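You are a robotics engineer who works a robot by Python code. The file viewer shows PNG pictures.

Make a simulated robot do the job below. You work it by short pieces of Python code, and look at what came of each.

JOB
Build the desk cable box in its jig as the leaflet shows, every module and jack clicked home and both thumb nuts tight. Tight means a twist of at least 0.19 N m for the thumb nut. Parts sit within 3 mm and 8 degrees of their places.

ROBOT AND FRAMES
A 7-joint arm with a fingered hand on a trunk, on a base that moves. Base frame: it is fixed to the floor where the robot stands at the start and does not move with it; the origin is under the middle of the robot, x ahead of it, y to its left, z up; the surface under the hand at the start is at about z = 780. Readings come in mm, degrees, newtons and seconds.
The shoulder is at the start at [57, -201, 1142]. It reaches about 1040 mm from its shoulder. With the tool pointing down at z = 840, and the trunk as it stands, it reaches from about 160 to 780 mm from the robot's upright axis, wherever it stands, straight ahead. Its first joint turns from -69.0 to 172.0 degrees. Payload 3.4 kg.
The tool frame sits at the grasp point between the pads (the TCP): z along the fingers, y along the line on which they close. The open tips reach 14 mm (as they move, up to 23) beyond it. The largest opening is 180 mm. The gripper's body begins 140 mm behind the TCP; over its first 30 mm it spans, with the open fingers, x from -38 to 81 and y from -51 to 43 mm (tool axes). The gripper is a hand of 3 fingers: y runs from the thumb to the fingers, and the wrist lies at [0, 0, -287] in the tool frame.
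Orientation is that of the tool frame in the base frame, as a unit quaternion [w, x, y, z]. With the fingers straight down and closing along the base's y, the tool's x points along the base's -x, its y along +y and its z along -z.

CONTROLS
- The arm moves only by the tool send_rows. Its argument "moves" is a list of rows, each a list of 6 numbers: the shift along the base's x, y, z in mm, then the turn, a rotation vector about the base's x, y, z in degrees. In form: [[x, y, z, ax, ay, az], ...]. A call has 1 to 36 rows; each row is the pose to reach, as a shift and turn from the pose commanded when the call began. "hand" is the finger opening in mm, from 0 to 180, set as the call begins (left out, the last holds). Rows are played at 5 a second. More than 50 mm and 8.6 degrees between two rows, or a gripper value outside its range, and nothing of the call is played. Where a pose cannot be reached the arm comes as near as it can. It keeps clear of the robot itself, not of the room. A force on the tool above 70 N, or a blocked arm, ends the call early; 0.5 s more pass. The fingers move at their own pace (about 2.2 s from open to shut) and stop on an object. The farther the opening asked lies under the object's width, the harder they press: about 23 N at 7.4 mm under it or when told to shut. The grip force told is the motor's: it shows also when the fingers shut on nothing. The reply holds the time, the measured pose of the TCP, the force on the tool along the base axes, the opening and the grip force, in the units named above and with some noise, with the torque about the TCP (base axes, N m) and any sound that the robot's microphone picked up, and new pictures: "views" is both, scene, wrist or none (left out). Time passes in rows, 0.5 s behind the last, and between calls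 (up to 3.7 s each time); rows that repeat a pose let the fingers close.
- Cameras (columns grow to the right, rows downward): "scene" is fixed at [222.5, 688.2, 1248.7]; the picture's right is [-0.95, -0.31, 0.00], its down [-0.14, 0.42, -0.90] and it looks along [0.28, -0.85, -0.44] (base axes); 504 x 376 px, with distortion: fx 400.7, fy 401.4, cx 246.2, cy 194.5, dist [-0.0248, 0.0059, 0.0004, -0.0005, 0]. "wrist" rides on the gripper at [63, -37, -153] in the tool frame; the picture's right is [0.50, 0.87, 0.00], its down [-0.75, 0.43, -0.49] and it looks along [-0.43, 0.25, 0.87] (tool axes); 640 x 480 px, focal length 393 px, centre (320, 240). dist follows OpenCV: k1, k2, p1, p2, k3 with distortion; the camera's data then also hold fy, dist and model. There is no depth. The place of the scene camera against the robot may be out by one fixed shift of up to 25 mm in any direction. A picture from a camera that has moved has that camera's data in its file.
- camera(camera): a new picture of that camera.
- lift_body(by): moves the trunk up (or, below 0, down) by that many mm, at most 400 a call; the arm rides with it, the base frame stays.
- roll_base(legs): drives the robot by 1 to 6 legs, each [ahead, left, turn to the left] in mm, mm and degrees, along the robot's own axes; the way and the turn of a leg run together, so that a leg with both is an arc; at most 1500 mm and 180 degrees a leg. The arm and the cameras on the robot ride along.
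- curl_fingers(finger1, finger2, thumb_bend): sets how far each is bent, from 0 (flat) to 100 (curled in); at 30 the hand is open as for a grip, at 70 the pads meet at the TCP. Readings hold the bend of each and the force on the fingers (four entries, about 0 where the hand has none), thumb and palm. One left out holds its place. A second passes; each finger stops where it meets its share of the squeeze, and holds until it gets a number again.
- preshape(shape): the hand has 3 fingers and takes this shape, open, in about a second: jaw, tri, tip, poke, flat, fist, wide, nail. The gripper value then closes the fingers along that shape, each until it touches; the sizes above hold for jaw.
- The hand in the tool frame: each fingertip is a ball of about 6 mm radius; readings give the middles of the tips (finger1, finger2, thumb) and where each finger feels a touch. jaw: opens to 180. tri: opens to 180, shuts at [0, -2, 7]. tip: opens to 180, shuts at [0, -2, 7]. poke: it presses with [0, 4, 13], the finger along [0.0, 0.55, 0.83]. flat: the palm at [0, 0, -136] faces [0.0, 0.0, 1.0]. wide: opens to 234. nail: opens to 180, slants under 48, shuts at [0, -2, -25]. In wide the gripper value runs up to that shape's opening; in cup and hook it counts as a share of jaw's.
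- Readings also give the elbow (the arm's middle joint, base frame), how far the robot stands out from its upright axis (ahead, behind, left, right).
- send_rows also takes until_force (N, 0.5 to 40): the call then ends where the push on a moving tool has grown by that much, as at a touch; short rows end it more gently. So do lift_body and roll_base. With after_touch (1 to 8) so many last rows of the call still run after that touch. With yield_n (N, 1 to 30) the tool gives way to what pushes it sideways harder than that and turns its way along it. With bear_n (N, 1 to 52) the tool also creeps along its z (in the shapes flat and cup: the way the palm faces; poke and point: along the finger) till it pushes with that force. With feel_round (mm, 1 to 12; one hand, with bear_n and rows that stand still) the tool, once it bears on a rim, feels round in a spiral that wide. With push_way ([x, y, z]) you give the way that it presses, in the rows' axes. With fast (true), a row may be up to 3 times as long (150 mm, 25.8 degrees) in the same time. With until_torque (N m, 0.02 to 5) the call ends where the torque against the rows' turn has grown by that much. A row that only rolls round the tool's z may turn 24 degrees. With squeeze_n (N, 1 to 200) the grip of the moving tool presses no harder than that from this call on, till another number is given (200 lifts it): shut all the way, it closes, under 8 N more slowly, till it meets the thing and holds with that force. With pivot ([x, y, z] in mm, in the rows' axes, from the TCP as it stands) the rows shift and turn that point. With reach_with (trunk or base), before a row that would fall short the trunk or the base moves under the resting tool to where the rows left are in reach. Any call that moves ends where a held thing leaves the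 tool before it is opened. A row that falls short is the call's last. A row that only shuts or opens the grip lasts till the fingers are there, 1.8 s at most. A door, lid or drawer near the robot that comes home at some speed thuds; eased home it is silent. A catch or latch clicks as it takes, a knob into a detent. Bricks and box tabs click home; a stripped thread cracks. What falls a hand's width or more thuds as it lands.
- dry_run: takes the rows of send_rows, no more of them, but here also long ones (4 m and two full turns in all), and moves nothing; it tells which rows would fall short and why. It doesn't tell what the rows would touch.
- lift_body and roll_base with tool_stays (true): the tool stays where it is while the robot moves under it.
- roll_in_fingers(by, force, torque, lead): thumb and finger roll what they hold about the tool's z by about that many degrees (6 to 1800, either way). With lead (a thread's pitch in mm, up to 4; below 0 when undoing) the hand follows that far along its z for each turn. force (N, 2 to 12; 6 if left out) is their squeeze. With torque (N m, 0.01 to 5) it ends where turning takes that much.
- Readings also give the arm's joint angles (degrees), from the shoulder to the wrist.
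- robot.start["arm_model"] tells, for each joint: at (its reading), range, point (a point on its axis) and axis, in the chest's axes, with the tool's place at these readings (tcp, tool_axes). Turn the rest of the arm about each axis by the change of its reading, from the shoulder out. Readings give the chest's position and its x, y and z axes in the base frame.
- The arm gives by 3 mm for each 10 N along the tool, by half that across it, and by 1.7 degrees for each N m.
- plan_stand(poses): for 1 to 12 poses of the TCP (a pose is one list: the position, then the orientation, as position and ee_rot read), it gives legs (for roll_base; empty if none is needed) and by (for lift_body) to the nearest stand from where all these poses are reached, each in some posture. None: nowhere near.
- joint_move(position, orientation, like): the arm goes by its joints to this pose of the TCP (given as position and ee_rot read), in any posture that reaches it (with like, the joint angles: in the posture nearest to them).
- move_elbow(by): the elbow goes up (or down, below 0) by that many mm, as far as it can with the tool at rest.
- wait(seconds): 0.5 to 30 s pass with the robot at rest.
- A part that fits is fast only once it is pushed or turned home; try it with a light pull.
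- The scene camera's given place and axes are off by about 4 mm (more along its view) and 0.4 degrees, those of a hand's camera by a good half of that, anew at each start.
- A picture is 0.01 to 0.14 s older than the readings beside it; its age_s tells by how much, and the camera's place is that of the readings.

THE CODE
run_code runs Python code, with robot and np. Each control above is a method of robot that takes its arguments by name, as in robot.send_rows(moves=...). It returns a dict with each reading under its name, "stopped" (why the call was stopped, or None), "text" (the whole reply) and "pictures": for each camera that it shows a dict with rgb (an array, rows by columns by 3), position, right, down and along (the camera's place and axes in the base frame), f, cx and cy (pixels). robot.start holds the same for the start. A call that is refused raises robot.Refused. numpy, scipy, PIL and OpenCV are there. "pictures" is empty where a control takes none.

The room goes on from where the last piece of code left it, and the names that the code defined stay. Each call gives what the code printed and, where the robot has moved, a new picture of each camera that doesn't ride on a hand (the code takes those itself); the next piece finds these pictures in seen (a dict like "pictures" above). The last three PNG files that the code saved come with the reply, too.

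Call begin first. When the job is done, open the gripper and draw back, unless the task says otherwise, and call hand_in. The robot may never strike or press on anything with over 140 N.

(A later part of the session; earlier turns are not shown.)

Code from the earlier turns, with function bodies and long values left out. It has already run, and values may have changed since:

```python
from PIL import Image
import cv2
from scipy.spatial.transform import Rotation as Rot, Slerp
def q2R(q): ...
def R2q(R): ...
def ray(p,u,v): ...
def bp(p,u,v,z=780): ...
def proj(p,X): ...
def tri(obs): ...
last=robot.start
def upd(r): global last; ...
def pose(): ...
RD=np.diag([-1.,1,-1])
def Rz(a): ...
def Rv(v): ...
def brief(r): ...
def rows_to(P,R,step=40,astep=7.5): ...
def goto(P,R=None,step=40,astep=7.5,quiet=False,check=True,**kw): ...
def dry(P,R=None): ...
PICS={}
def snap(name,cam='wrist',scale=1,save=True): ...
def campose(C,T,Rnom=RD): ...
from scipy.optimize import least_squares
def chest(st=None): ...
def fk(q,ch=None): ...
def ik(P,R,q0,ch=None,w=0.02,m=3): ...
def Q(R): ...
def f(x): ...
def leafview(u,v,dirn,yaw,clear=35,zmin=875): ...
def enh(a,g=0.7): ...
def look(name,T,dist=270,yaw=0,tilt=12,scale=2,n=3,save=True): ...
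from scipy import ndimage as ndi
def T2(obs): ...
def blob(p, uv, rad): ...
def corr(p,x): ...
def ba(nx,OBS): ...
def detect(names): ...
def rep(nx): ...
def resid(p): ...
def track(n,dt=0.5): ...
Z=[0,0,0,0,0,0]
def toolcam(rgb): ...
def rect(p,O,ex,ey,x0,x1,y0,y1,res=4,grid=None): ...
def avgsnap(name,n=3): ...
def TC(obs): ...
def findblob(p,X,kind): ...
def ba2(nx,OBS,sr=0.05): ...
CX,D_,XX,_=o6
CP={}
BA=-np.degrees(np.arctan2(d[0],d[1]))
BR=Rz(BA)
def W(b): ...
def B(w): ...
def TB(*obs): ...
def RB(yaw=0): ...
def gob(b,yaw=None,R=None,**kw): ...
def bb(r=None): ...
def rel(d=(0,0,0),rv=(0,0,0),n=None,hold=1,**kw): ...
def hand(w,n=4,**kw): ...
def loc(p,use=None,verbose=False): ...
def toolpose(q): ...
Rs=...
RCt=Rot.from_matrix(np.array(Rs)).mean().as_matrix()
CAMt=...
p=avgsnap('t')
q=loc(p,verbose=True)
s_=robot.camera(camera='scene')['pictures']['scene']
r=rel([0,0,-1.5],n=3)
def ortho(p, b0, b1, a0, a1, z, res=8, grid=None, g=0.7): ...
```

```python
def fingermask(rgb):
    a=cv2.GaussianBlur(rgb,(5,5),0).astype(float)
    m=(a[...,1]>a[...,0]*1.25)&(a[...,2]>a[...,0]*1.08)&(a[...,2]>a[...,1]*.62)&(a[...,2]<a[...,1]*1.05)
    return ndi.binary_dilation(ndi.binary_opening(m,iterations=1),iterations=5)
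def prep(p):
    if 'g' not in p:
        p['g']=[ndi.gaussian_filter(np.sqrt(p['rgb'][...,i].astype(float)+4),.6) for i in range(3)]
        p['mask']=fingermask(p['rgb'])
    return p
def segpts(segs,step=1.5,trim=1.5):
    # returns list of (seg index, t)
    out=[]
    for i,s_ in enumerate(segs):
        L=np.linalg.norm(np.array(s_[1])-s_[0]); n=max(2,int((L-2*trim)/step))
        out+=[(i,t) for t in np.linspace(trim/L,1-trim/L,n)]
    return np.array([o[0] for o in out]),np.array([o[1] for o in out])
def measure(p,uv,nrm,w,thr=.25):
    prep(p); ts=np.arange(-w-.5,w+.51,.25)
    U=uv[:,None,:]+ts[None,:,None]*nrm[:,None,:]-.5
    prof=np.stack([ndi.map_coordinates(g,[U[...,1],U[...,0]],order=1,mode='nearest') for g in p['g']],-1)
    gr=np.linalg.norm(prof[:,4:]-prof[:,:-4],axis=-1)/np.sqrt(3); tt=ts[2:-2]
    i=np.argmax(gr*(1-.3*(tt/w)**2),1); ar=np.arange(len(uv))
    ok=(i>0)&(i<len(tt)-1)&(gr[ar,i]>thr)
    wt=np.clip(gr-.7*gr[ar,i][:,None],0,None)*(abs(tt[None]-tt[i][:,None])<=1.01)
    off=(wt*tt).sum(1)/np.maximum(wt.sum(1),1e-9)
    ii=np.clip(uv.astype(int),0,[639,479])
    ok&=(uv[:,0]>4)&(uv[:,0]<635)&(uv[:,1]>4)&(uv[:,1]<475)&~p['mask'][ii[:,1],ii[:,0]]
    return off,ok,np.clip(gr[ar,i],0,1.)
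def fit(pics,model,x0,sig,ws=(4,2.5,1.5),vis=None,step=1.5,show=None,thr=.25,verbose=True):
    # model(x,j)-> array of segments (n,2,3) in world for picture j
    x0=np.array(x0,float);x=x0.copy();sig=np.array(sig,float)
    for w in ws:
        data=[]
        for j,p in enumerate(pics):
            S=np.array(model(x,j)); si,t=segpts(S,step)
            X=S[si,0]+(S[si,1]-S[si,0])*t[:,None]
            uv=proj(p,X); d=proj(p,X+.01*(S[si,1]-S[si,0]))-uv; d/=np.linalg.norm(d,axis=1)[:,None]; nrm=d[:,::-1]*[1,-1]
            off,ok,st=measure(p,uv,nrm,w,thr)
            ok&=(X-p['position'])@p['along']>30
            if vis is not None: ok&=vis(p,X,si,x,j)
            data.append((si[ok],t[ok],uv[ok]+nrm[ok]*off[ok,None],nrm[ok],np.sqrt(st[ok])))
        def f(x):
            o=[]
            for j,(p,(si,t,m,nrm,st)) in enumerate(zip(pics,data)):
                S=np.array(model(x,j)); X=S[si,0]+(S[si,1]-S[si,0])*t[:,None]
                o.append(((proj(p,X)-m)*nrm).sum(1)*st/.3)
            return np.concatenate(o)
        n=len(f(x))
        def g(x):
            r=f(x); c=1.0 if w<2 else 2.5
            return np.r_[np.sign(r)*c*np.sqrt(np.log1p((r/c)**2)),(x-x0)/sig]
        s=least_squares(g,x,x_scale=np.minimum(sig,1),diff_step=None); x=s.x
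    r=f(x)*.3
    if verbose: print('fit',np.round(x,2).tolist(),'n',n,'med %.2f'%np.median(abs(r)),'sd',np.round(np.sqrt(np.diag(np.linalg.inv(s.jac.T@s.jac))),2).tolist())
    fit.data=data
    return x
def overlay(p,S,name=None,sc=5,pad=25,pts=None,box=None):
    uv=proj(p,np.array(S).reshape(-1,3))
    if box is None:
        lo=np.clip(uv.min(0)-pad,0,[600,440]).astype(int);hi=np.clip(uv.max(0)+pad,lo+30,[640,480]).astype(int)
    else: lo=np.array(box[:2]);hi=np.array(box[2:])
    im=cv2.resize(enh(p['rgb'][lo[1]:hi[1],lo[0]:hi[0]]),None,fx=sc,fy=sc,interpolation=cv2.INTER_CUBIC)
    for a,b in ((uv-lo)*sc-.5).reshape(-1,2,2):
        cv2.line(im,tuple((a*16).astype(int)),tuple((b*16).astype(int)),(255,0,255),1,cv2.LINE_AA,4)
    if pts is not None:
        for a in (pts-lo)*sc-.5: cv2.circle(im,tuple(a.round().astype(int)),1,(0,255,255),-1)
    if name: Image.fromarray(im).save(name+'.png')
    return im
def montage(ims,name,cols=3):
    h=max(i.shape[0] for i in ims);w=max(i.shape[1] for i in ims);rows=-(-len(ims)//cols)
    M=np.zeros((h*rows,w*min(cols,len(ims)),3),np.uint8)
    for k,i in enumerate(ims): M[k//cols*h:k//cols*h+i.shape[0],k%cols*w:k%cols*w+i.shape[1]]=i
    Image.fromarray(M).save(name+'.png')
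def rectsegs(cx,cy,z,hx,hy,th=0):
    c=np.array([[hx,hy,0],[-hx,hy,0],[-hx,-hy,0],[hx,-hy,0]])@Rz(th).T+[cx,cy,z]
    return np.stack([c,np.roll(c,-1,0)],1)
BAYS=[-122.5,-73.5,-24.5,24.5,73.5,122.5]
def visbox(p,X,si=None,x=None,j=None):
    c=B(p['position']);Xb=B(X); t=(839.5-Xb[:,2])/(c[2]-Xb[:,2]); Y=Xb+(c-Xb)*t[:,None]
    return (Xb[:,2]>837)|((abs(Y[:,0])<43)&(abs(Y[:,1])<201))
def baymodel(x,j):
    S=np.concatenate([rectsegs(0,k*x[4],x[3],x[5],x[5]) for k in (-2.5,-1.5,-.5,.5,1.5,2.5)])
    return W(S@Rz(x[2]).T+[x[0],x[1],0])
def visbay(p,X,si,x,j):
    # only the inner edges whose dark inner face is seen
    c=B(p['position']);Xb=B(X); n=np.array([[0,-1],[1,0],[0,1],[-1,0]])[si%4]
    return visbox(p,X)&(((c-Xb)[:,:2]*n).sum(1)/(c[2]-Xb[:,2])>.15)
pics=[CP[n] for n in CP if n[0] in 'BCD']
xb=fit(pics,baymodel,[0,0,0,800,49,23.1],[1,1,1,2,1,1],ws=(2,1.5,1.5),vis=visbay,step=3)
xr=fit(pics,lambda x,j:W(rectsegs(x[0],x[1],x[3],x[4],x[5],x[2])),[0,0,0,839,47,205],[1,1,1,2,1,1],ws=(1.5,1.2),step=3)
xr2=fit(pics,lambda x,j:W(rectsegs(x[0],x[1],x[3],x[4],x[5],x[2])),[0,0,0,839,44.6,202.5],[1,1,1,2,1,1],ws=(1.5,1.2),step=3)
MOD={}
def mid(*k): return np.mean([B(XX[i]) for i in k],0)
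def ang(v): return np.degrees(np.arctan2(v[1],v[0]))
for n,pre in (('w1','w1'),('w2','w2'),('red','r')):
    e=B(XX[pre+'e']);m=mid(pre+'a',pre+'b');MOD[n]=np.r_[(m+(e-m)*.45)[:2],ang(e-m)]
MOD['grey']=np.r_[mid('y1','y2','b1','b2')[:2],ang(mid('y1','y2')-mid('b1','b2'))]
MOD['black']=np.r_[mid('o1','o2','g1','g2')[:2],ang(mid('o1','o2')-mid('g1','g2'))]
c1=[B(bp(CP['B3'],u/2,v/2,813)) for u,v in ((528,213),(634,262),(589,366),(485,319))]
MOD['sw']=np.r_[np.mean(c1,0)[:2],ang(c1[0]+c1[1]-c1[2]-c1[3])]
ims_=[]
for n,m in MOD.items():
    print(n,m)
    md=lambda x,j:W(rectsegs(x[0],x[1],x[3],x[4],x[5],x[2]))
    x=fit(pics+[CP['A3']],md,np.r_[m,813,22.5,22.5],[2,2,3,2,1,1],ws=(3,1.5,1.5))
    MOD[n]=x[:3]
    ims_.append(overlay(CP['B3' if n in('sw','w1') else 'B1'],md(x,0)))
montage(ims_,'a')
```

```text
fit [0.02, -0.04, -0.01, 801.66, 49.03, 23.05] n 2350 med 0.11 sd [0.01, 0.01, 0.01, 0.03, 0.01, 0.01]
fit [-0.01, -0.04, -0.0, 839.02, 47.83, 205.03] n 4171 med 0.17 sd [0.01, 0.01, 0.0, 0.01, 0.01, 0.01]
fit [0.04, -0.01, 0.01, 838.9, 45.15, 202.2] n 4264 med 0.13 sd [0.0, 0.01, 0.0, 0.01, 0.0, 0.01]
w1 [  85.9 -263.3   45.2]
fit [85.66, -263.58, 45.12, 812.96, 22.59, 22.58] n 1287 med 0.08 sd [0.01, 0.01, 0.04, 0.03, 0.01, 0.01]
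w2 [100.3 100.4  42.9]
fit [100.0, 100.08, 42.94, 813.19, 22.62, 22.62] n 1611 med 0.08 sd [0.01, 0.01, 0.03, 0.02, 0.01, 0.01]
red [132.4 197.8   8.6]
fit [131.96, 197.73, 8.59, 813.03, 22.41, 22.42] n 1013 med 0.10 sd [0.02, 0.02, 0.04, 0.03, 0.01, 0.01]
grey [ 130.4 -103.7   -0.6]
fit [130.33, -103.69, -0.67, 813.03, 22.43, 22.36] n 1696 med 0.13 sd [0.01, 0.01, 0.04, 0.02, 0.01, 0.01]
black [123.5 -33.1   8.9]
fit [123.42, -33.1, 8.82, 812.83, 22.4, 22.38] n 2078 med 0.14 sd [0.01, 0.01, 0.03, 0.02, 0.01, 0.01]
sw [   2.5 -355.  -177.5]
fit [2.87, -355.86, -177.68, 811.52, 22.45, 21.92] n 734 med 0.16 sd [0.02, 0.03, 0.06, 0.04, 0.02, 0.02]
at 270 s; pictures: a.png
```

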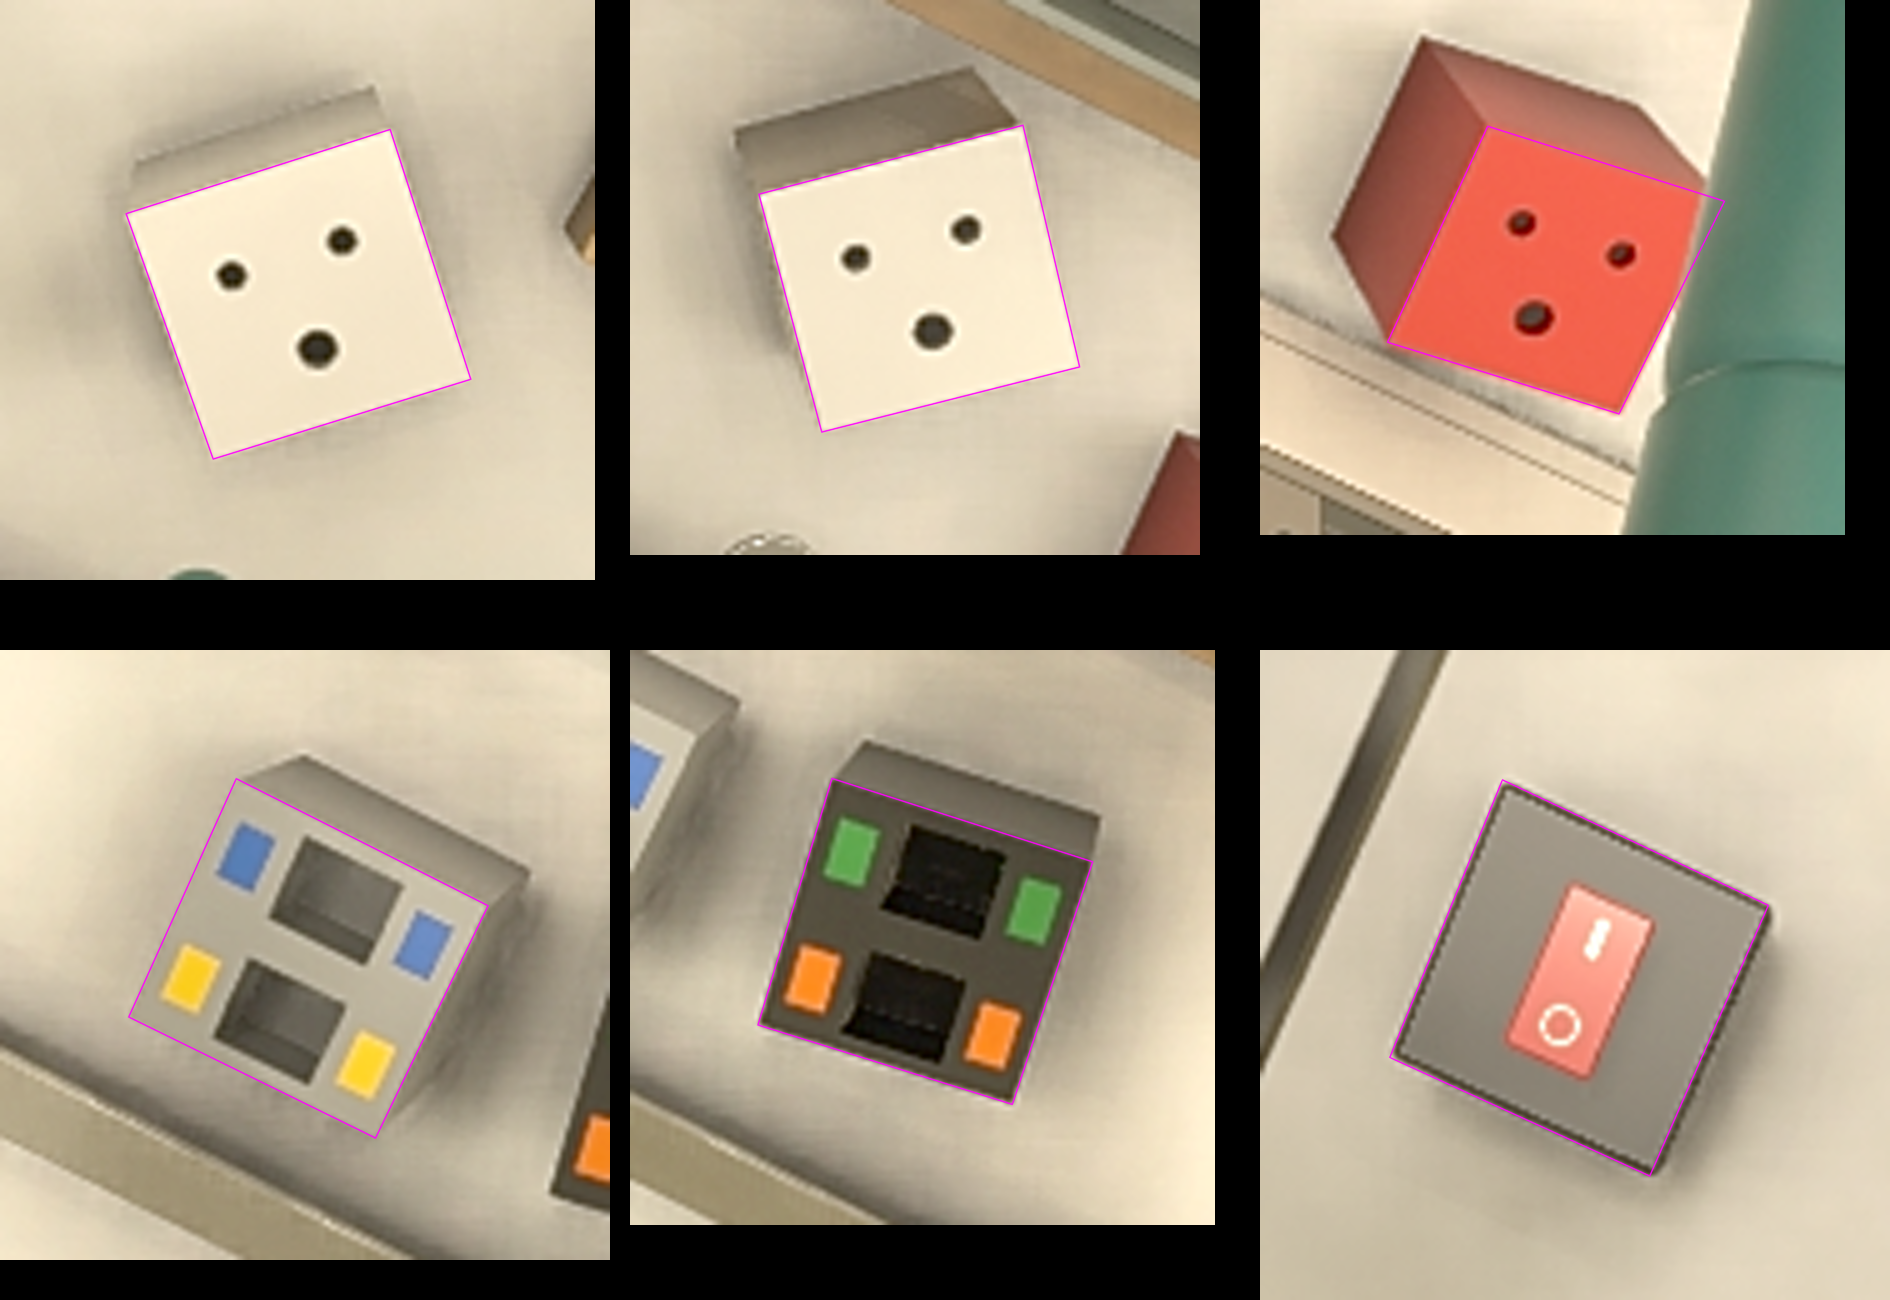

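```python
upd(robot.preshape(shape='jaw')); hand(60)
gob([0,250,980],90)
def base_to(x,y,h=0):
    bx,by,bh=last['robot x, y, heading']; d=Rz(-bh)@np.array([x-bx,y-by,0])
    r=upd(robot.roll_base(legs=[[float(d[0]),float(d[1]),float(h-bh)]])); st=r['stopped']
    r=upd(robot.wait(seconds=1.5)); print('base',r['robot x, y, heading'],st,B(r['position']))
base_to(10,90)
def bend(r): return 30+(96-r)/2.25
def curl(rf,rt,rf2=None):
    r=upd(robot.curl_fingers(finger1=bend(rf),finger2=bend(rf if rf2 is None else rf2),thumb_bend=bend(rt))); return r
def fing(r=None):
    r=r or last; print('  tips',r['fingertips'],'touch',r.get('touch'),'ff',r['finger forces'],'g',r['grasp_force'])
r=curl(24,54); print(r['text']); r=upd(robot.wait(seconds=1)); fing()
pics=[CP[n] for n in ('B1','B2','C2','C5','C6','D1','D4','D9','D11','D12')]
def sidemodel(m):
    return lambda x,j:W(rectsegs(m[0],m[1],x[0],22.5,22.5,m[2]))
def vis_side(m):
    def v(p,X,si,x,j):
        n=np.array([[0,1,0],[-1,0,0],[0,-1,0],[1,0,0]])@Rz(m[2]).T
        c=B(p['position'])-B(X); return (c*n[si]).sum(1)/c[:,2]>.15
    return v
for n in ('black','red','sw'): fit(pics,sidemodel(MOD[n]),[780.5],[3],ws=(2,1.5),vis=vis_side(MOD[n]))
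def visfloor(p,X,si,x,j):
    c=B(p['position']);Xb=B(X); n=np.array([[0,-1],[1,0],[0,1],[-1,0]])[si%4]
    return visbox(p,X)&(((c-Xb)[:,:2]*n).sum(1)/(c[2]-Xb[:,2])>.3)
fit(pics,lambda x,j:baymodel([0,0,0,x[0],49,23.05],0),[790],[3],ws=(2.5,1.5),vis=visfloor,step=3)
```

```text
base [10.6, 93.9, -0.2] None [ 18.5 -18.5 982.8]
time_s: 283.1
position: [441.5, -312.0, 983.3]
ee_rot: [-0.002, -0.658, 0.753, -0.001]
force: [-0.5, -0.6, 0.3]
mean force: [-0.08, -0.03, 0.03]
torque: [0.01, -0.02, 0.01]
gripper_width: 56.1
grasp_force: 0.0
shape: fingers
bend: [62.0, 62.0, 48.0]
finger forces: [0.1, 0.0, 0.0, 0.1, 0.1, 0.1]
fingertips: [[20.7, 11.6, 6.9], [-21.1, 12.1, 7.3], [-0.1, -56.2, 7.3]]
joint angles: [-6.3, 105.3, 23.8, 106.6, -73.7, 94.7, 29.8]
elbow: [124.8, -470.3, 1237.2]
trunk travel left (down, up): [-243.0, 300.0]
robot x, y, heading: [10.5, 93.5, -0.2]
stands out: [519.0, 279.0, 265.0, 652.0]
chest position: [51.5, 91.6, 1136.4]
chest axes: [[0.9909, 0.0011, -0.1349], [-0.0004, 1.0, 0.0054], [0.135, -0.0053, 0.9908]]
  tips [[20.7, 11.6, 6.9], [-21.1, 12.1, 7.3], [-0.1, -56.2, 7.3]] touch None ff [0.0, 0.0, 0.0, 0.0, 0.0, 0.0] g 0.1
fit [782.01] n 325 med 0.13 sd [0.05]
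fit [781.55] n 272 med 0.12 sd [0.04]
fit [781.61] n 143 med 0.31 sd [0.07]
fit [790.78] n 768 med 0.11 sd [0.02]
at 284 s; pictures: scene
```

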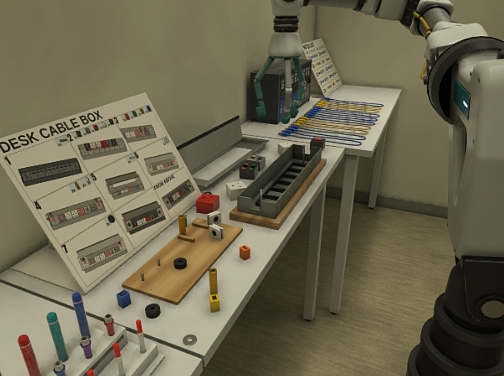

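```python
def vpose(name='t',verbose=False,box=False):
    p=avgsnap(name); q=loc(p,verbose=verbose); q['state']=p['state']; CP[name]=q
    P,R=toolpose(q); return q,B(P),BR.T@R
def yawof(Rb):
    M=Rb@RD.T; return np.degrees(np.arctan2(M[1,0]-M[0,1],M[0,0]+M[1,1]))
def nudge(Pb,Rb,Pt,Rt,**kw):
    return rel(np.array(Pt)-Pb,Rot.from_matrix(Rt@Rb.T).as_rotvec(degrees=True),**kw)
def show(p,name='a',sc=2): Image.fromarray(enh(p['rgb'],.8)).resize((640*sc,480*sc),Image.LANCZOS).save(name+'.png')
def modgrasp(m,flip=False):
    th=m[2]+(180 if flip else 0)
    return np.r_[m[:2]-19.5*np.array([np.cos(np.radians(th)),np.sin(np.radians(th))]),815.],90+th
Pg,yw=modgrasp(MOD['black']); print(Pg,yw)
gob([Pg[0],Pg[1],900],yw); gob([Pg[0],Pg[1],835],yw)
q,Pb,Rb=vpose(verbose=True); print(Pb,yawof(Rb),Rb[:,2]*57.3); bb()
show(q)
```

```text
[104.2 -36.1 815. ] 98.82083187807726
loc ['w2e', 'w2a', 'w2b', 'y2', 'b2', 'o1', 'o2', 'g1', 'g2', 's3'] [-0.6  0.1 -1. ] res 0.11
[103.3 -35.4 833.9] 98.8226711325384 [  0.2  -0.2 -57.3]
B [102.4 -36.1 833.9] yaw 98.8 lean [ 0.2 -0.1] F [ 0.  -0.4 -0.4] T [-0.0, 0.04, 0.02] w 56.1 g 0.1 ff [0.0, 0.1, 0.0, 0.0, 0.0, 0.1] | stop: None []
at 288 s; pictures: scene, a.png
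```

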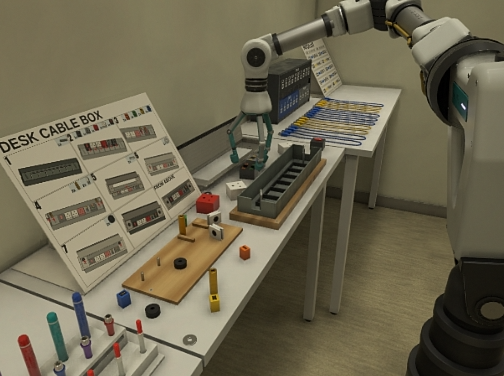

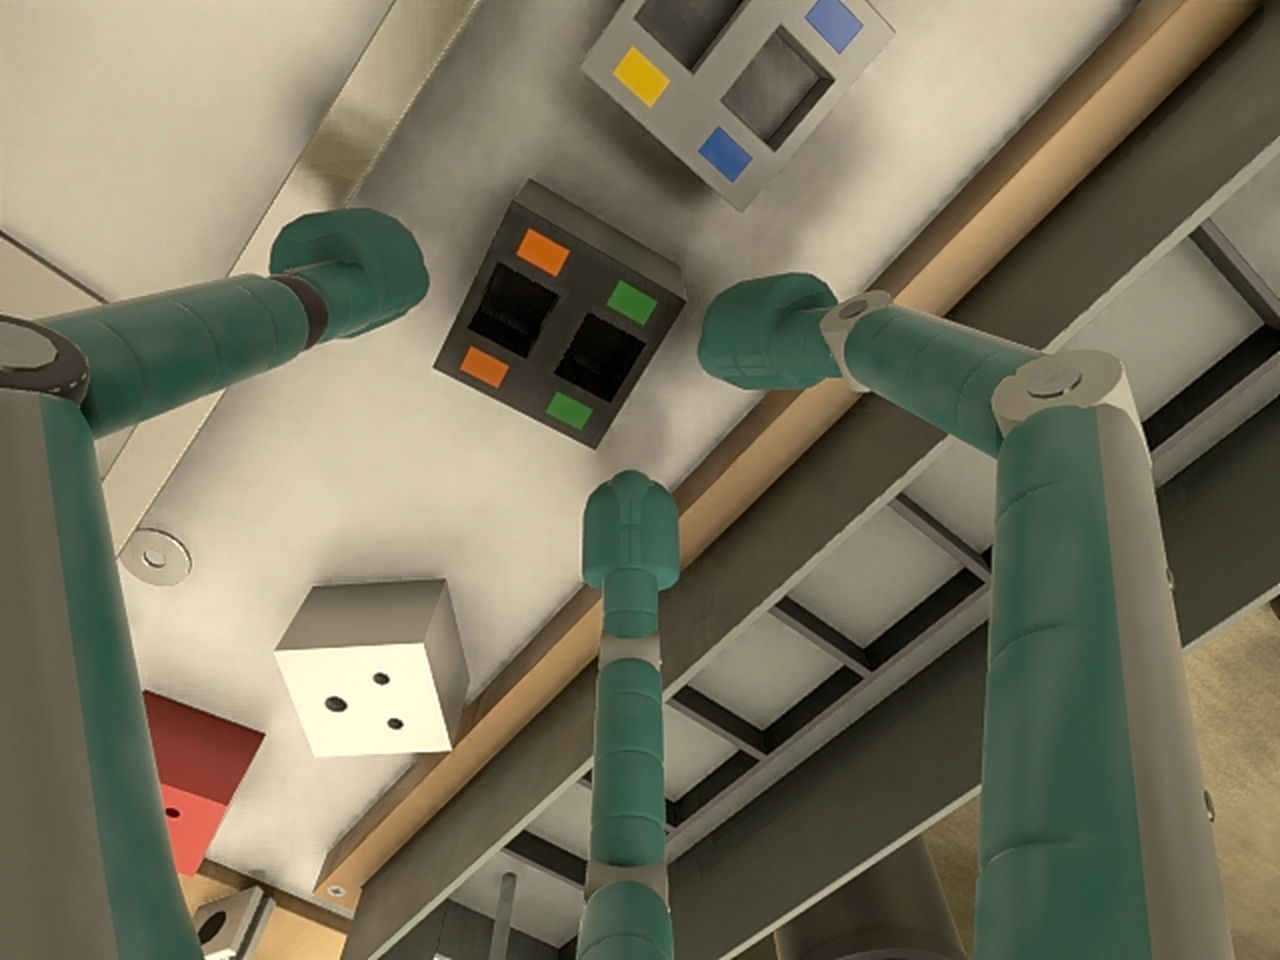

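```python
r=nudge(Pb,Rb,Pg,BR.T@RB(yw),until_force=3,squeeze_n=14); bb()
q,Pb,Rb=vpose(verbose=True); print(Pb,yawof(Rb))
r=curl(14,43); bb(); fing()
r=upd(robot.wait(seconds=1)); bb(); fing()
q,Pb,Rb=vpose(verbose=True); print(Pb,yawof(Rb)); show(q)
```

```text
B [104.  -36.  816.4] yaw 99.0 lean [0.  0.3] F [ 0.4 -1.3 -0.4] T [0.01, 0.02, 0.02] w 56.1 g 0.2 ff [0.1, 0.1, 0.1, 0.0, 0.0, 0.0] | stop: None []
loc ['w2e', 'w2a', 'w2b', 'y2', 'b2', 'o1', 'o2', 'g1', 's3'] [ 0.7 -0.7  0.1] res 0.12
[105.1 -35.7 815.5] 98.82056679135394
B [104.  -36.  816.1] yaw 98.8 lean [0.1 0.3] F [ 0.2  0.3 -0.1] T [-0.02, -0.0, 0.01] w 39.8 g 6.7 ff [3.0, 3.4, 0.1, 0.0, 6.5, 0.1] | stop: None []
  tips [[11.6, 7.4, 6.6], [-13.5, 8.0, 6.7], [0.2, -46.4, 6.9]] touch [[11.2, 3.4, 7.4], [-12.9, 2.8, 7.1], [-0.4, -42.2, 6.9]] ff [3.0, 3.4, 0.1, 0.0, 6.5, 0.1] g 6.7
B [104.  -35.9 816.2] yaw 99.0 lean [-0.1  0.4] F [ 0.5 -0.7 -0.1] T [-0.01, -0.04, 0.02] w 39.8 g 6.9 ff [3.0, 3.5, 0.0, 0.1, 6.4, 0.0] | stop: None []
  tips [[11.6, 7.4, 6.6], [-13.5, 8.0, 6.7], [0.2, -46.4, 6.9]] touch [[12.6, 2.7, 7.0], [-13.1, 3.1, 7.5], [0.2, -41.5, 7.4]] ff [3.0, 3.5, 0.0, 0.1, 6.4, 0.0] g 6.9
loc ['w2e', 'w2a', 'w2b', 'y2', 'b2', 'o1', 's3'] [ 0.7 -0.7  0.1] res 0.39
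[105.  -35.7 815.4] 98.82175962094685
at 293 s; pictures: scene, a.png
```

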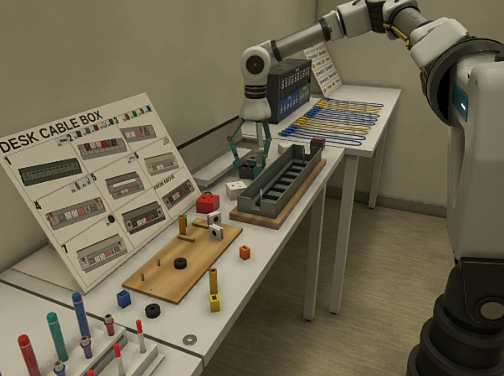

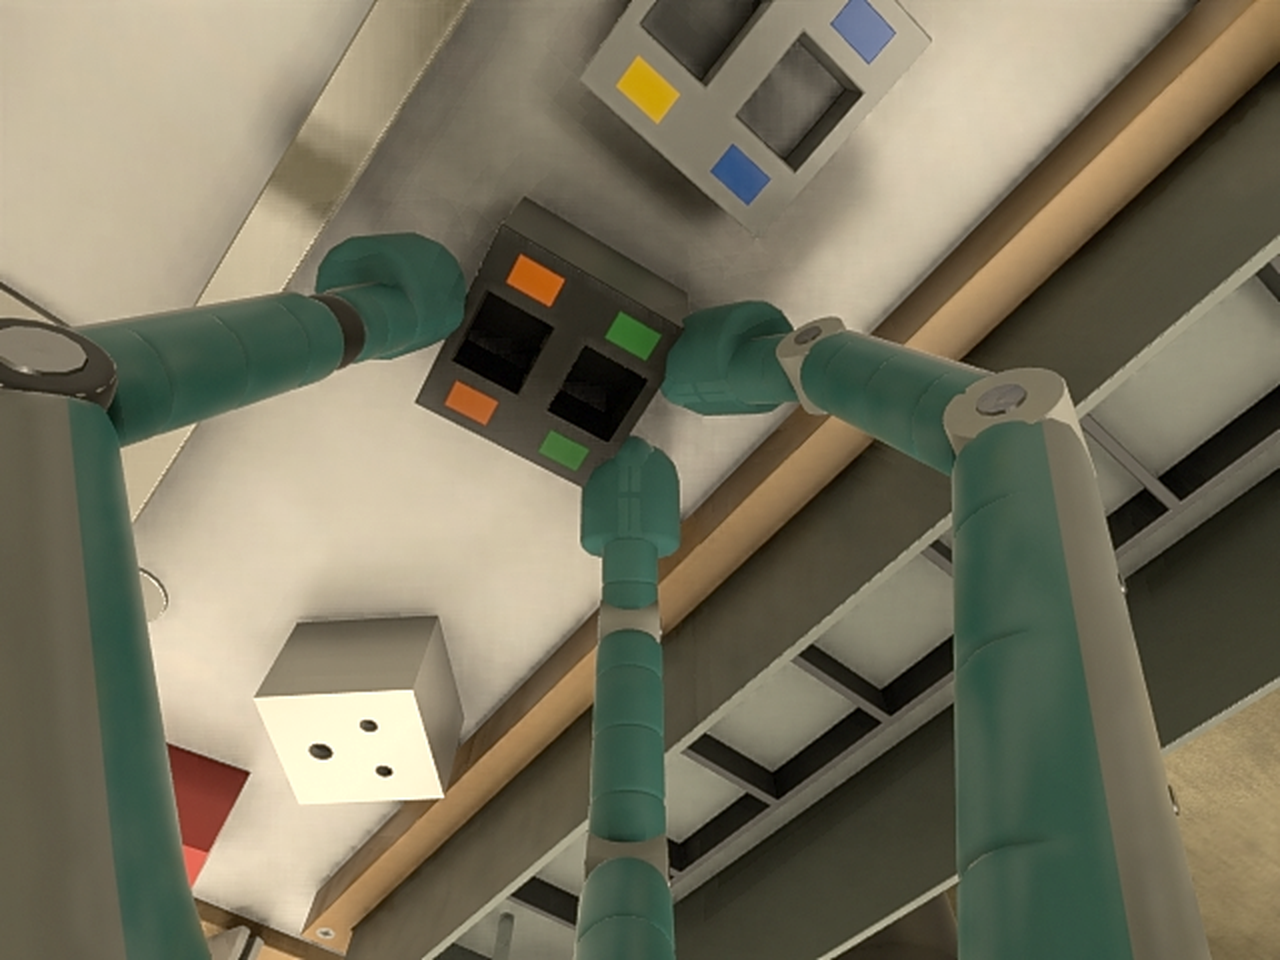

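```python
m=MOD['grey']
def pockets(x,j): return W(np.concatenate([rectsegs(s_*x[0]+x[4],x[5],x[3],x[1],x[2]) for s_ in (1,-1)])@Rz(m[2]).T+[m[0],m[1],0])
fit([CP[n] for n in CP if n[0] in 'BCD']+[q],pockets,[11.5,7.3,8.5,813,0,0],[2,2,2,2,1,1],ws=(2,1.5,1.5),step=1)
r=rel([0,0,15],n=3); bb(); r=rel([0,0,75],n=4); r=upd(robot.wait(seconds=1)); bb(); fing(); print(r.get('mean force'))
def toolcam(p):
    t=dict(rgb=p['rgb'],position=CAMt.copy(),right=RCt[:,0],down=RCt[:,1],along=RCt[:,2],f=393.2,cx=320.,cy=240.)
    return corr(t,CX)
MT=np.array([[0,-1,0],[-1,0,0],[0,0,-1.]]).T   # part axes (b,a,z) in the tool frame at yaw 90
def boxsegs(hx,hy,h):
    top=rectsegs(0,0,0,hx,hy);bot=rectsegs(0,0,-h,hx,hy)
    return np.concatenate([top,bot,np.stack([top[:,0],bot[:,0]],1)])
FN=np.array([[0,1,0],[-1,0,0],[0,-1,0],[1,0,0.]])
def boxvis(c,hx,hy,si,m=2):
    fv=(FN@c-np.array([hy,hx,hy,hx]))>m
    v=np.r_[[True]*4,fv,fv|np.roll(fv,1),[True]*200]
    return v[si]
def inhand(p,S,hx,hy,x0,R0=MT,sig=(3,3,3,3,3,3),ws=(5,3,1.5,1.5),**kw):
    t=toolcam(p)
    def Rp(x): return Rv(x[3:6])@R0
    md=lambda x,j: S@Rp(x).T+x[:3]
    vis=lambda p_,X,si,x,j: boxvis(Rp(x).T@(p_['position']-x[:3]),hx,hy,si)
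    x=fit([t],md,x0,sig,ws=ws,vis=vis,step=1,**kw)
    Sv=md(x,0)[vis(t,None,np.arange(len(S)),x,0)]
    inhand.im=overlay(t,Sv,pts=fit.data[0][2])
    return x,Rp(x)
PK=np.concatenate([rectsegs(s_*11.5,0,0,7.4,8.6) for s_ in (1,-1)])
p=avgsnap('h')
xh,Rh=inhand(p,np.concatenate([boxsegs(22.5,22.5,32),PK]),22.5,22.5,[0,-19.5,2.5,0,0,0])
Image.fromarray(inhand.im).save('a.png')
```

```text
fit [11.47, 7.8, 8.85, 812.97, 0.05, -0.01] n 2001 med 0.13 sd [0.01, 0.01, 0.01, 0.02, 0.01, 0.01]
B [104.7 -37.2 830.5] yaw 99.0 lean [-0.1  0.2] F [0.1 0.  0.2] T [-0.02, 0.02, 0.02] w 39.8 g 6.3 ff [3.1, 3.5, 0.0, 0.0, 6.5, 0.0] | stop: None []
B [105.  -34.7 906.4] yaw 99.0 lean [-0.1  0.2] F [ 0.2  0.5 -0.5] T [0.0, -0.02, 0.01] w 39.8 g 7.1 ff [3.0, 3.4, 0.0, 0.0, 6.5, 0.0] | stop: None []
  tips [[11.6, 7.4, 6.6], [-13.5, 8.0, 6.7], [0.2, -46.4, 6.9]] touch [[12.5, 2.6, 6.7], [-13.0, 2.4, 7.2], [0.2, -42.1, 7.3]] ff [3.0, 3.4, 0.0, 0.0, 6.5, 0.0] g 7.1
[-0.03, 0.04, -0.35]
fit [-0.34, -19.24, 2.99, -0.87, -0.36, 0.57] n 297 med 0.11 sd [0.03, 0.02, 0.08, 0.1, 0.05, 0.06]
at 297 s; pictures: scene, a.png
```

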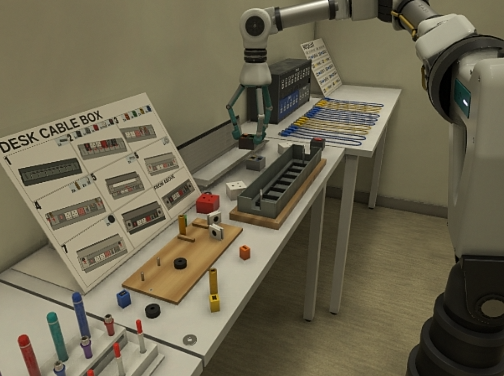

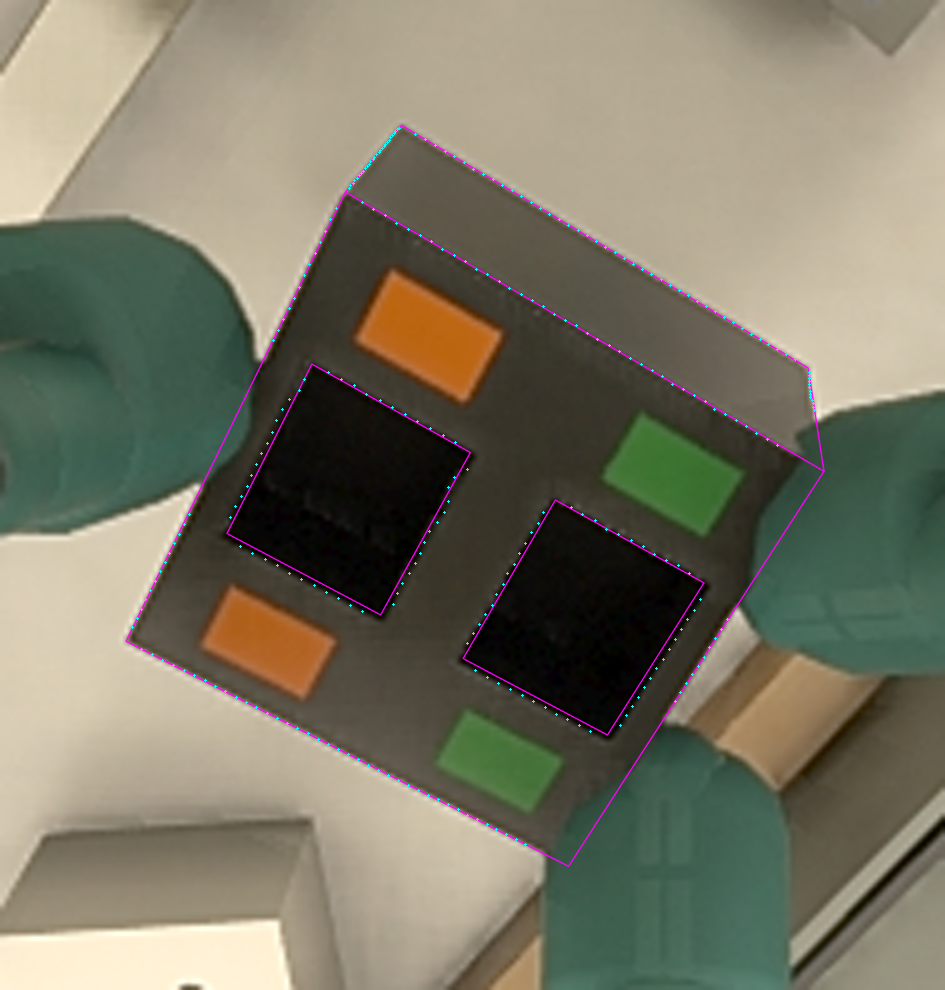

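```python
PK=np.concatenate([rectsegs(s_*11.5,0,0,7.85,8.85) for s_ in (1,-1)])
XXall=dict(XX)
for k in ('o1','o2','g1','g2'): XX.pop(k)
PLACED={}   # bay a -> (top z, kind)
def hullmask(p,X,grow=4):
    m=np.zeros((480,640),np.uint8); uv=proj(p,X)
    if ((X-p['position'])@p['along']<20).any(): return m>0
    cv2.fillConvexPoly(m,cv2.convexHull(uv.clip(-5000,5000).astype(np.int32)),1)
    return ndi.binary_dilation(m,iterations=grow) if grow else m>0
def hits(c,X,lo,hi):
    d=c-X; 
    with np.errstate(divide='ignore',invalid='ignore'):
        t1=(np.array(lo)-X)/d;t2=(np.array(hi)-X)/d
    tn=np.minimum(t1,t2).max(1);tf=np.maximum(t1,t2).min(1)
    return (tn<tf)&(tf>0.02)
def finger_caps(st):
    out=[]
    for t in st['fingertips']:
        t=np.array(t);u=np.r_[t[:2]/np.linalg.norm(t[:2]),0]
        out.append(t)
    return out
def locbox(p,held=None,verbose=True,extra=None):
    q=prep(corr(p,CX)); q['mask']=q['mask'].copy()
    if held is not None: q['mask']|=hullmask(toolcam(p),held.reshape(-1,3))
    segs=[];kind=[]
    for a in BAYS:
        if a not in PLACED: segs.append(rectsegs(0,a,801.6,23.05,23.05));kind+=[0]*4
        else:
            segs.append(rectsegs(0,a,PLACED[a][0],22.45,22.45));kind+=[2]*4
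    segs+=[rectsegs(0,0,839.0,47.8,205.0),rectsegs(0,0,838.9,45.15,202.2)];kind+=[1]*8
    if extra is not None: segs.append(extra);kind+=[2]*len(extra)
    S=np.concatenate(segs);kind=np.array(kind);SW=W(S);C=q['position']
    def vis(p_,X,si,x,j):
        Xb=S[si,0]+0; c=B(C); Xb=B(X)
        v=visbox(p_,X)
        n=np.array([[0,-1],[1,0],[0,1],[-1,0]])[si%4]
        v&=(kind[si]!=0)|(((c-Xb)[:,:2]*n).sum(1)/(c[2]-Xb[:,2])>.1)
        for a,(zt,_) in PLACED.items(): v&=~hits(c,Xb,[-24,a-24,790],[24,a+24,zt-2])|(kind[si]==2)
        v&=~((kind[si]==1)&(abs(Xb[:,0])<16))
        return v
    md=lambda x,j:(SW-C-x[:3])@Rv(x[3:6])+C
    x=fit([q],md,np.zeros(6),[.6,.6,.6,.04,.04,.12],ws=(3,2,1.5),vis=vis,step=2.5,verbose=verbose)
    locbox.pts=fit.data[0][2]
    o=dict(q);o['position']=C+x[:3];Rr=Rv(x[3:6])
    for k in ('right','down','along'): o[k]=Rr@q[k]
    locbox.S=SW
    return o
def partpose(S,hx,hy,x0,R0=MT,name='t',verbose=False,img=None,**kw):
    p=avgsnap(name); x,Rp=inhand(p,S,hx,hy,x0,R0,verbose=verbose,**kw)
    q=locbox(p,S@Rp.T+x[:3],verbose); q['state']=p['state']; CP[name]=q
    P,R=toolpose(q); Pb=B(P);Rb=BR.T@R
    top=Pb+Rb@x[:3]; Rm=Rb@Rp
    h=-S[:,:,2].min(); bot=top-Rm[:,2]*h
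    print('top',np.round(top,2).tolist(),'bot',np.round(bot,2).tolist(),'rot',np.round(Rot.from_matrix(Rm).as_rotvec(degrees=True),2).tolist(),'| inhand',np.round(x,1).tolist(),'| tcp',Pb)
    if img:
        im=overlay(q,np.concatenate([locbox.S,W(S@Rm.T+top)]),sc=2,box=(0,0,640,480),pts=locbox.pts); Image.fromarray(im).save(img+'.png')
    return dict(x=x,top=top,bot=bot,Rm=Rm,Pb=Pb,Rb=Rb,q=q)
def moveto_part(st,bot,Rt=np.eye(3),gain=1,**kw):
    dR=Rt@st['Rm'].T
    Pn=np.array(bot,float)+dR@(st['Pb']-st['bot'])
    return rel((Pn-st['Pb'])*gain,Rot.from_matrix(dR).as_rotvec(degrees=True)*gain,**kw)
SM=np.concatenate([boxsegs(22.45,22.45,32),PK])
gob([-19.3,-122.5,906],90); gob([-19.3,-122.5,880],90)
st=partpose(SM,22.5,22.5,xh,verbose=True,img='a')
```

```text
fit [0.01, -19.38, 1.57, -0.33, -0.23, 0.73] n 257 med 0.15 sd [0.05, 0.02, 0.12, 0.14, 0.08, 0.07]
fit [0.7, -0.01, -1.53, -0.06, -0.01, 0.02] n 595 med 0.15 sd [0.12, 0.08, 0.08, 0.02, 0.03, 0.01]
top [0.29, -121.38, 877.17] bot [0.03, -121.32, 845.17] rot [0.1, 0.46, -0.31] | inhand [0.0, -19.4, 1.6, -0.3, -0.2, 0.7] | tcp [ -19.1 -121.5  878.8]
at 301 s; pictures: scene, a.png
```

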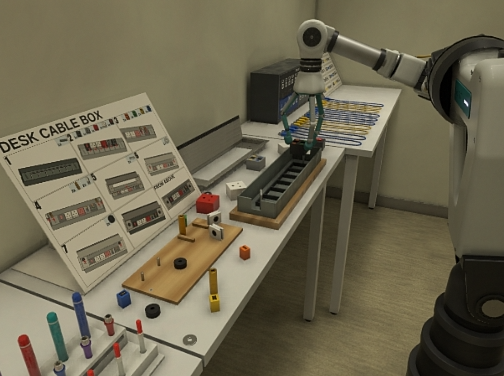

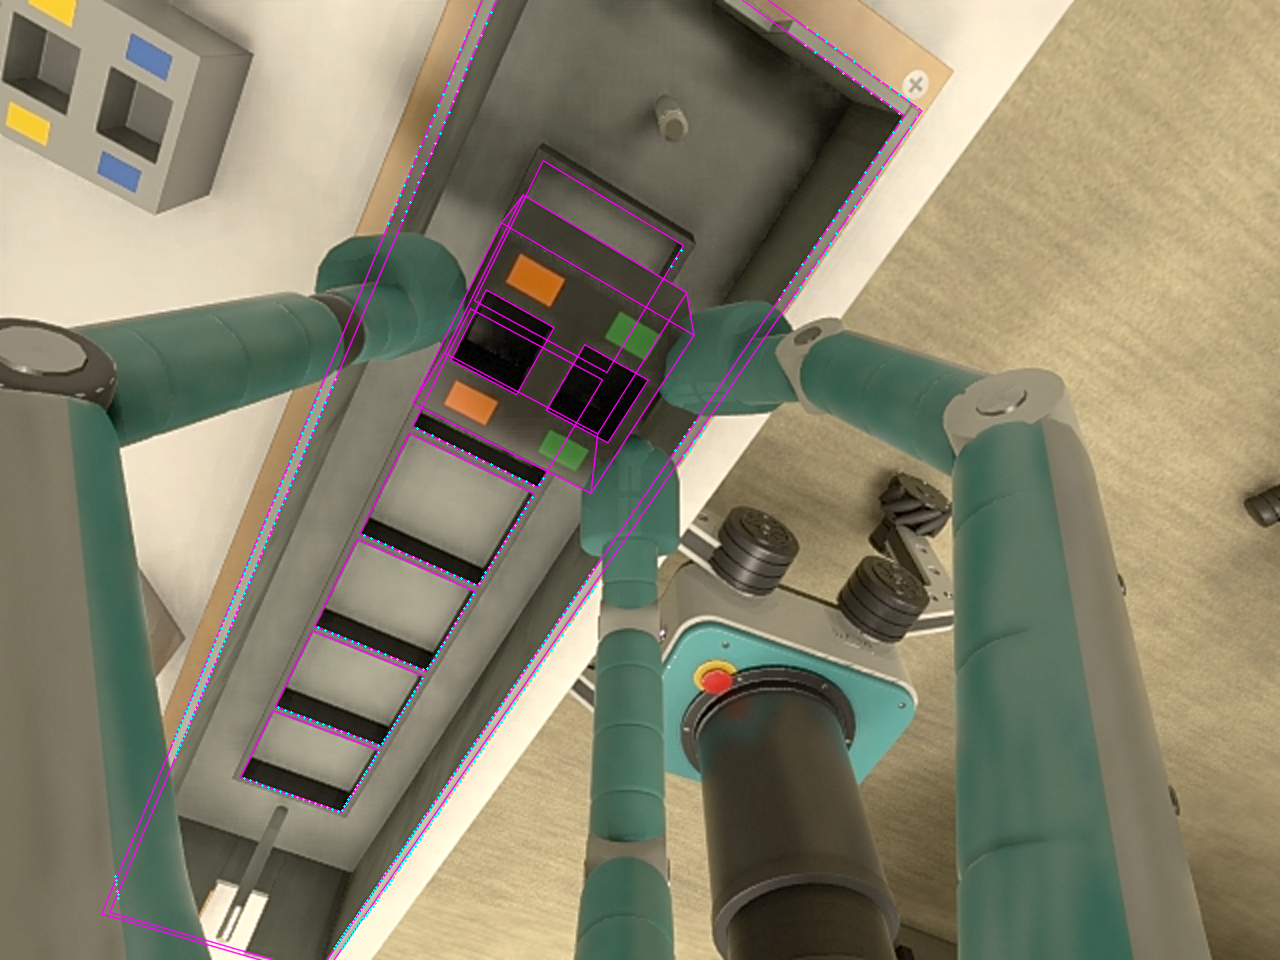

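```python
SIGH=(2,2,.05,.3,.3,2)
xh=np.array([0,-19.3,2.45,-.2,-.3,.6])
r=moveto_part(st,[0,-122.5,812],until_force=4); bb()
for i in range(3):
    st=partpose(SM,22.5,22.5,xh,sig=SIGH,img='a')
    r=moveto_part(st,[0,-122.5,805],until_force=4); bb(); fing()
st=partpose(SM,22.5,22.5,xh,sig=SIGH,img='a',verbose=True)
```

```text
B [ -19.6 -123.6  845.6] yaw 90.3 lean [ 0.3 -0.1] F [ 0.4 -0.1 -0.2] T [0.01, 0.0, 0.02] w 39.7 g 6.0 ff [3.1, 3.3, 0.0, 0.0, 6.5, 0.0] | stop: None []
top [-0.71, -122.86, 842.3] bot [-0.72, -123.2, 810.3] rot [-0.62, 0.03, -0.29] | inhand [-0.4, -19.4, 2.4, -0.3, 0.4, 0.7] | tcp [ -20.1 -123.4  844.6]
B [ -19.4 -123.5  841.3] yaw 90.9 lean [0.3 0.5] F [-0.3 -0.2 -0.5] T [-0.01, 0.02, 0.0] w 39.7 g 6.2 ff [3.1, 3.4, 0.0, 0.0, 6.5, 0.0] | stop: None []
  tips [[10.8, 7.5, 7.5], [-13.4, 7.1, 5.9], [0.2, -46.4, 6.9]] touch [[11.0, 3.1, 7.0], [-13.1, 2.9, 7.1], [-0.5, -41.7, 7.2]] ff [3.1, 3.4, 0.0, 0.0, 6.5, 0.0] g 6.2
top [0.57, -122.65, 836.96] bot [0.31, -124.03, 804.99] rot [-2.46, 0.48, 0.49] | inhand [-0.1, -19.3, 2.4, -1.0, 2.9, 0.4] | tcp [ -18.7 -123.1  839.2]
B [ -20.4 -121.9  839.4] yaw 90.4 lean [0.9 3.1] F [ 0.7 -0.7  0.2] T [0.04, 0.03, 0.0] w 39.7 g 6.3 ff [3.1, 3.5, 0.1, 0.1, 6.5, 0.1] | stop: None []
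  tips [[10.8, 7.5, 7.5], [-13.4, 7.1, 5.9], [0.2, -46.4, 6.9]] touch [[10.6, 2.6, 6.9], [-13.0, 3.1, 6.8], [0.4, -41.8, 6.7]] ff [3.1, 3.5, 0.1, 0.1, 6.5, 0.1] g 6.3
top [-0.87, -121.21, 837.4] bot [-0.74, -119.4, 805.46] rot [3.25, -0.23, -0.01] | inhand [-0.4, -19.3, 2.4, -0.7, -0.1, 0.5] | tcp [ -20.2 -121.8  839.5]
B [ -19.1 -122.4  839.5] yaw 90.4 lean [ 0.8 -0.3] F [-0.1  0.3 -0.4] T [-0.01, -0.03, 0.01] w 39.7 g 6.2 ff [3.1, 3.5, 0.0, 0.1, 6.6, 0.0] | stop: None []
  tips [[10.8, 7.5, 7.5], [-13.4, 7.1, 5.9], [0.2, -46.4, 6.9]] touch [[10.6, 3.1, 6.9], [-13.2, 2.6, 5.6], [-0.1, -41.5, 6.6]] ff [3.1, 3.5, 0.0, 0.1, 6.6, 0.0] g 6.2
fit [-0.26, -19.32, 2.33, -0.61, 1.36, 0.31] n 268 med 0.25 sd [0.02, 0.02, 0.05, 0.17, 0.07, 0.09]
fit [0.27, -0.17, -0.36, -0.03, 0.01, 0.07] n 485 med 0.09 sd [0.1, 0.05, 0.05, 0.01, 0.03, 0.01]
top [0.23, -123.15, 837.33] bot [0.37, -124.11, 805.35] rot [-1.73, -0.24, 0.16] | inhand [-0.3, -19.3, 2.3, -0.6, 1.4, 0.3] | tcp [ -19.1 -123.6  839.4]
at 307 s; pictures: scene, a.png
```

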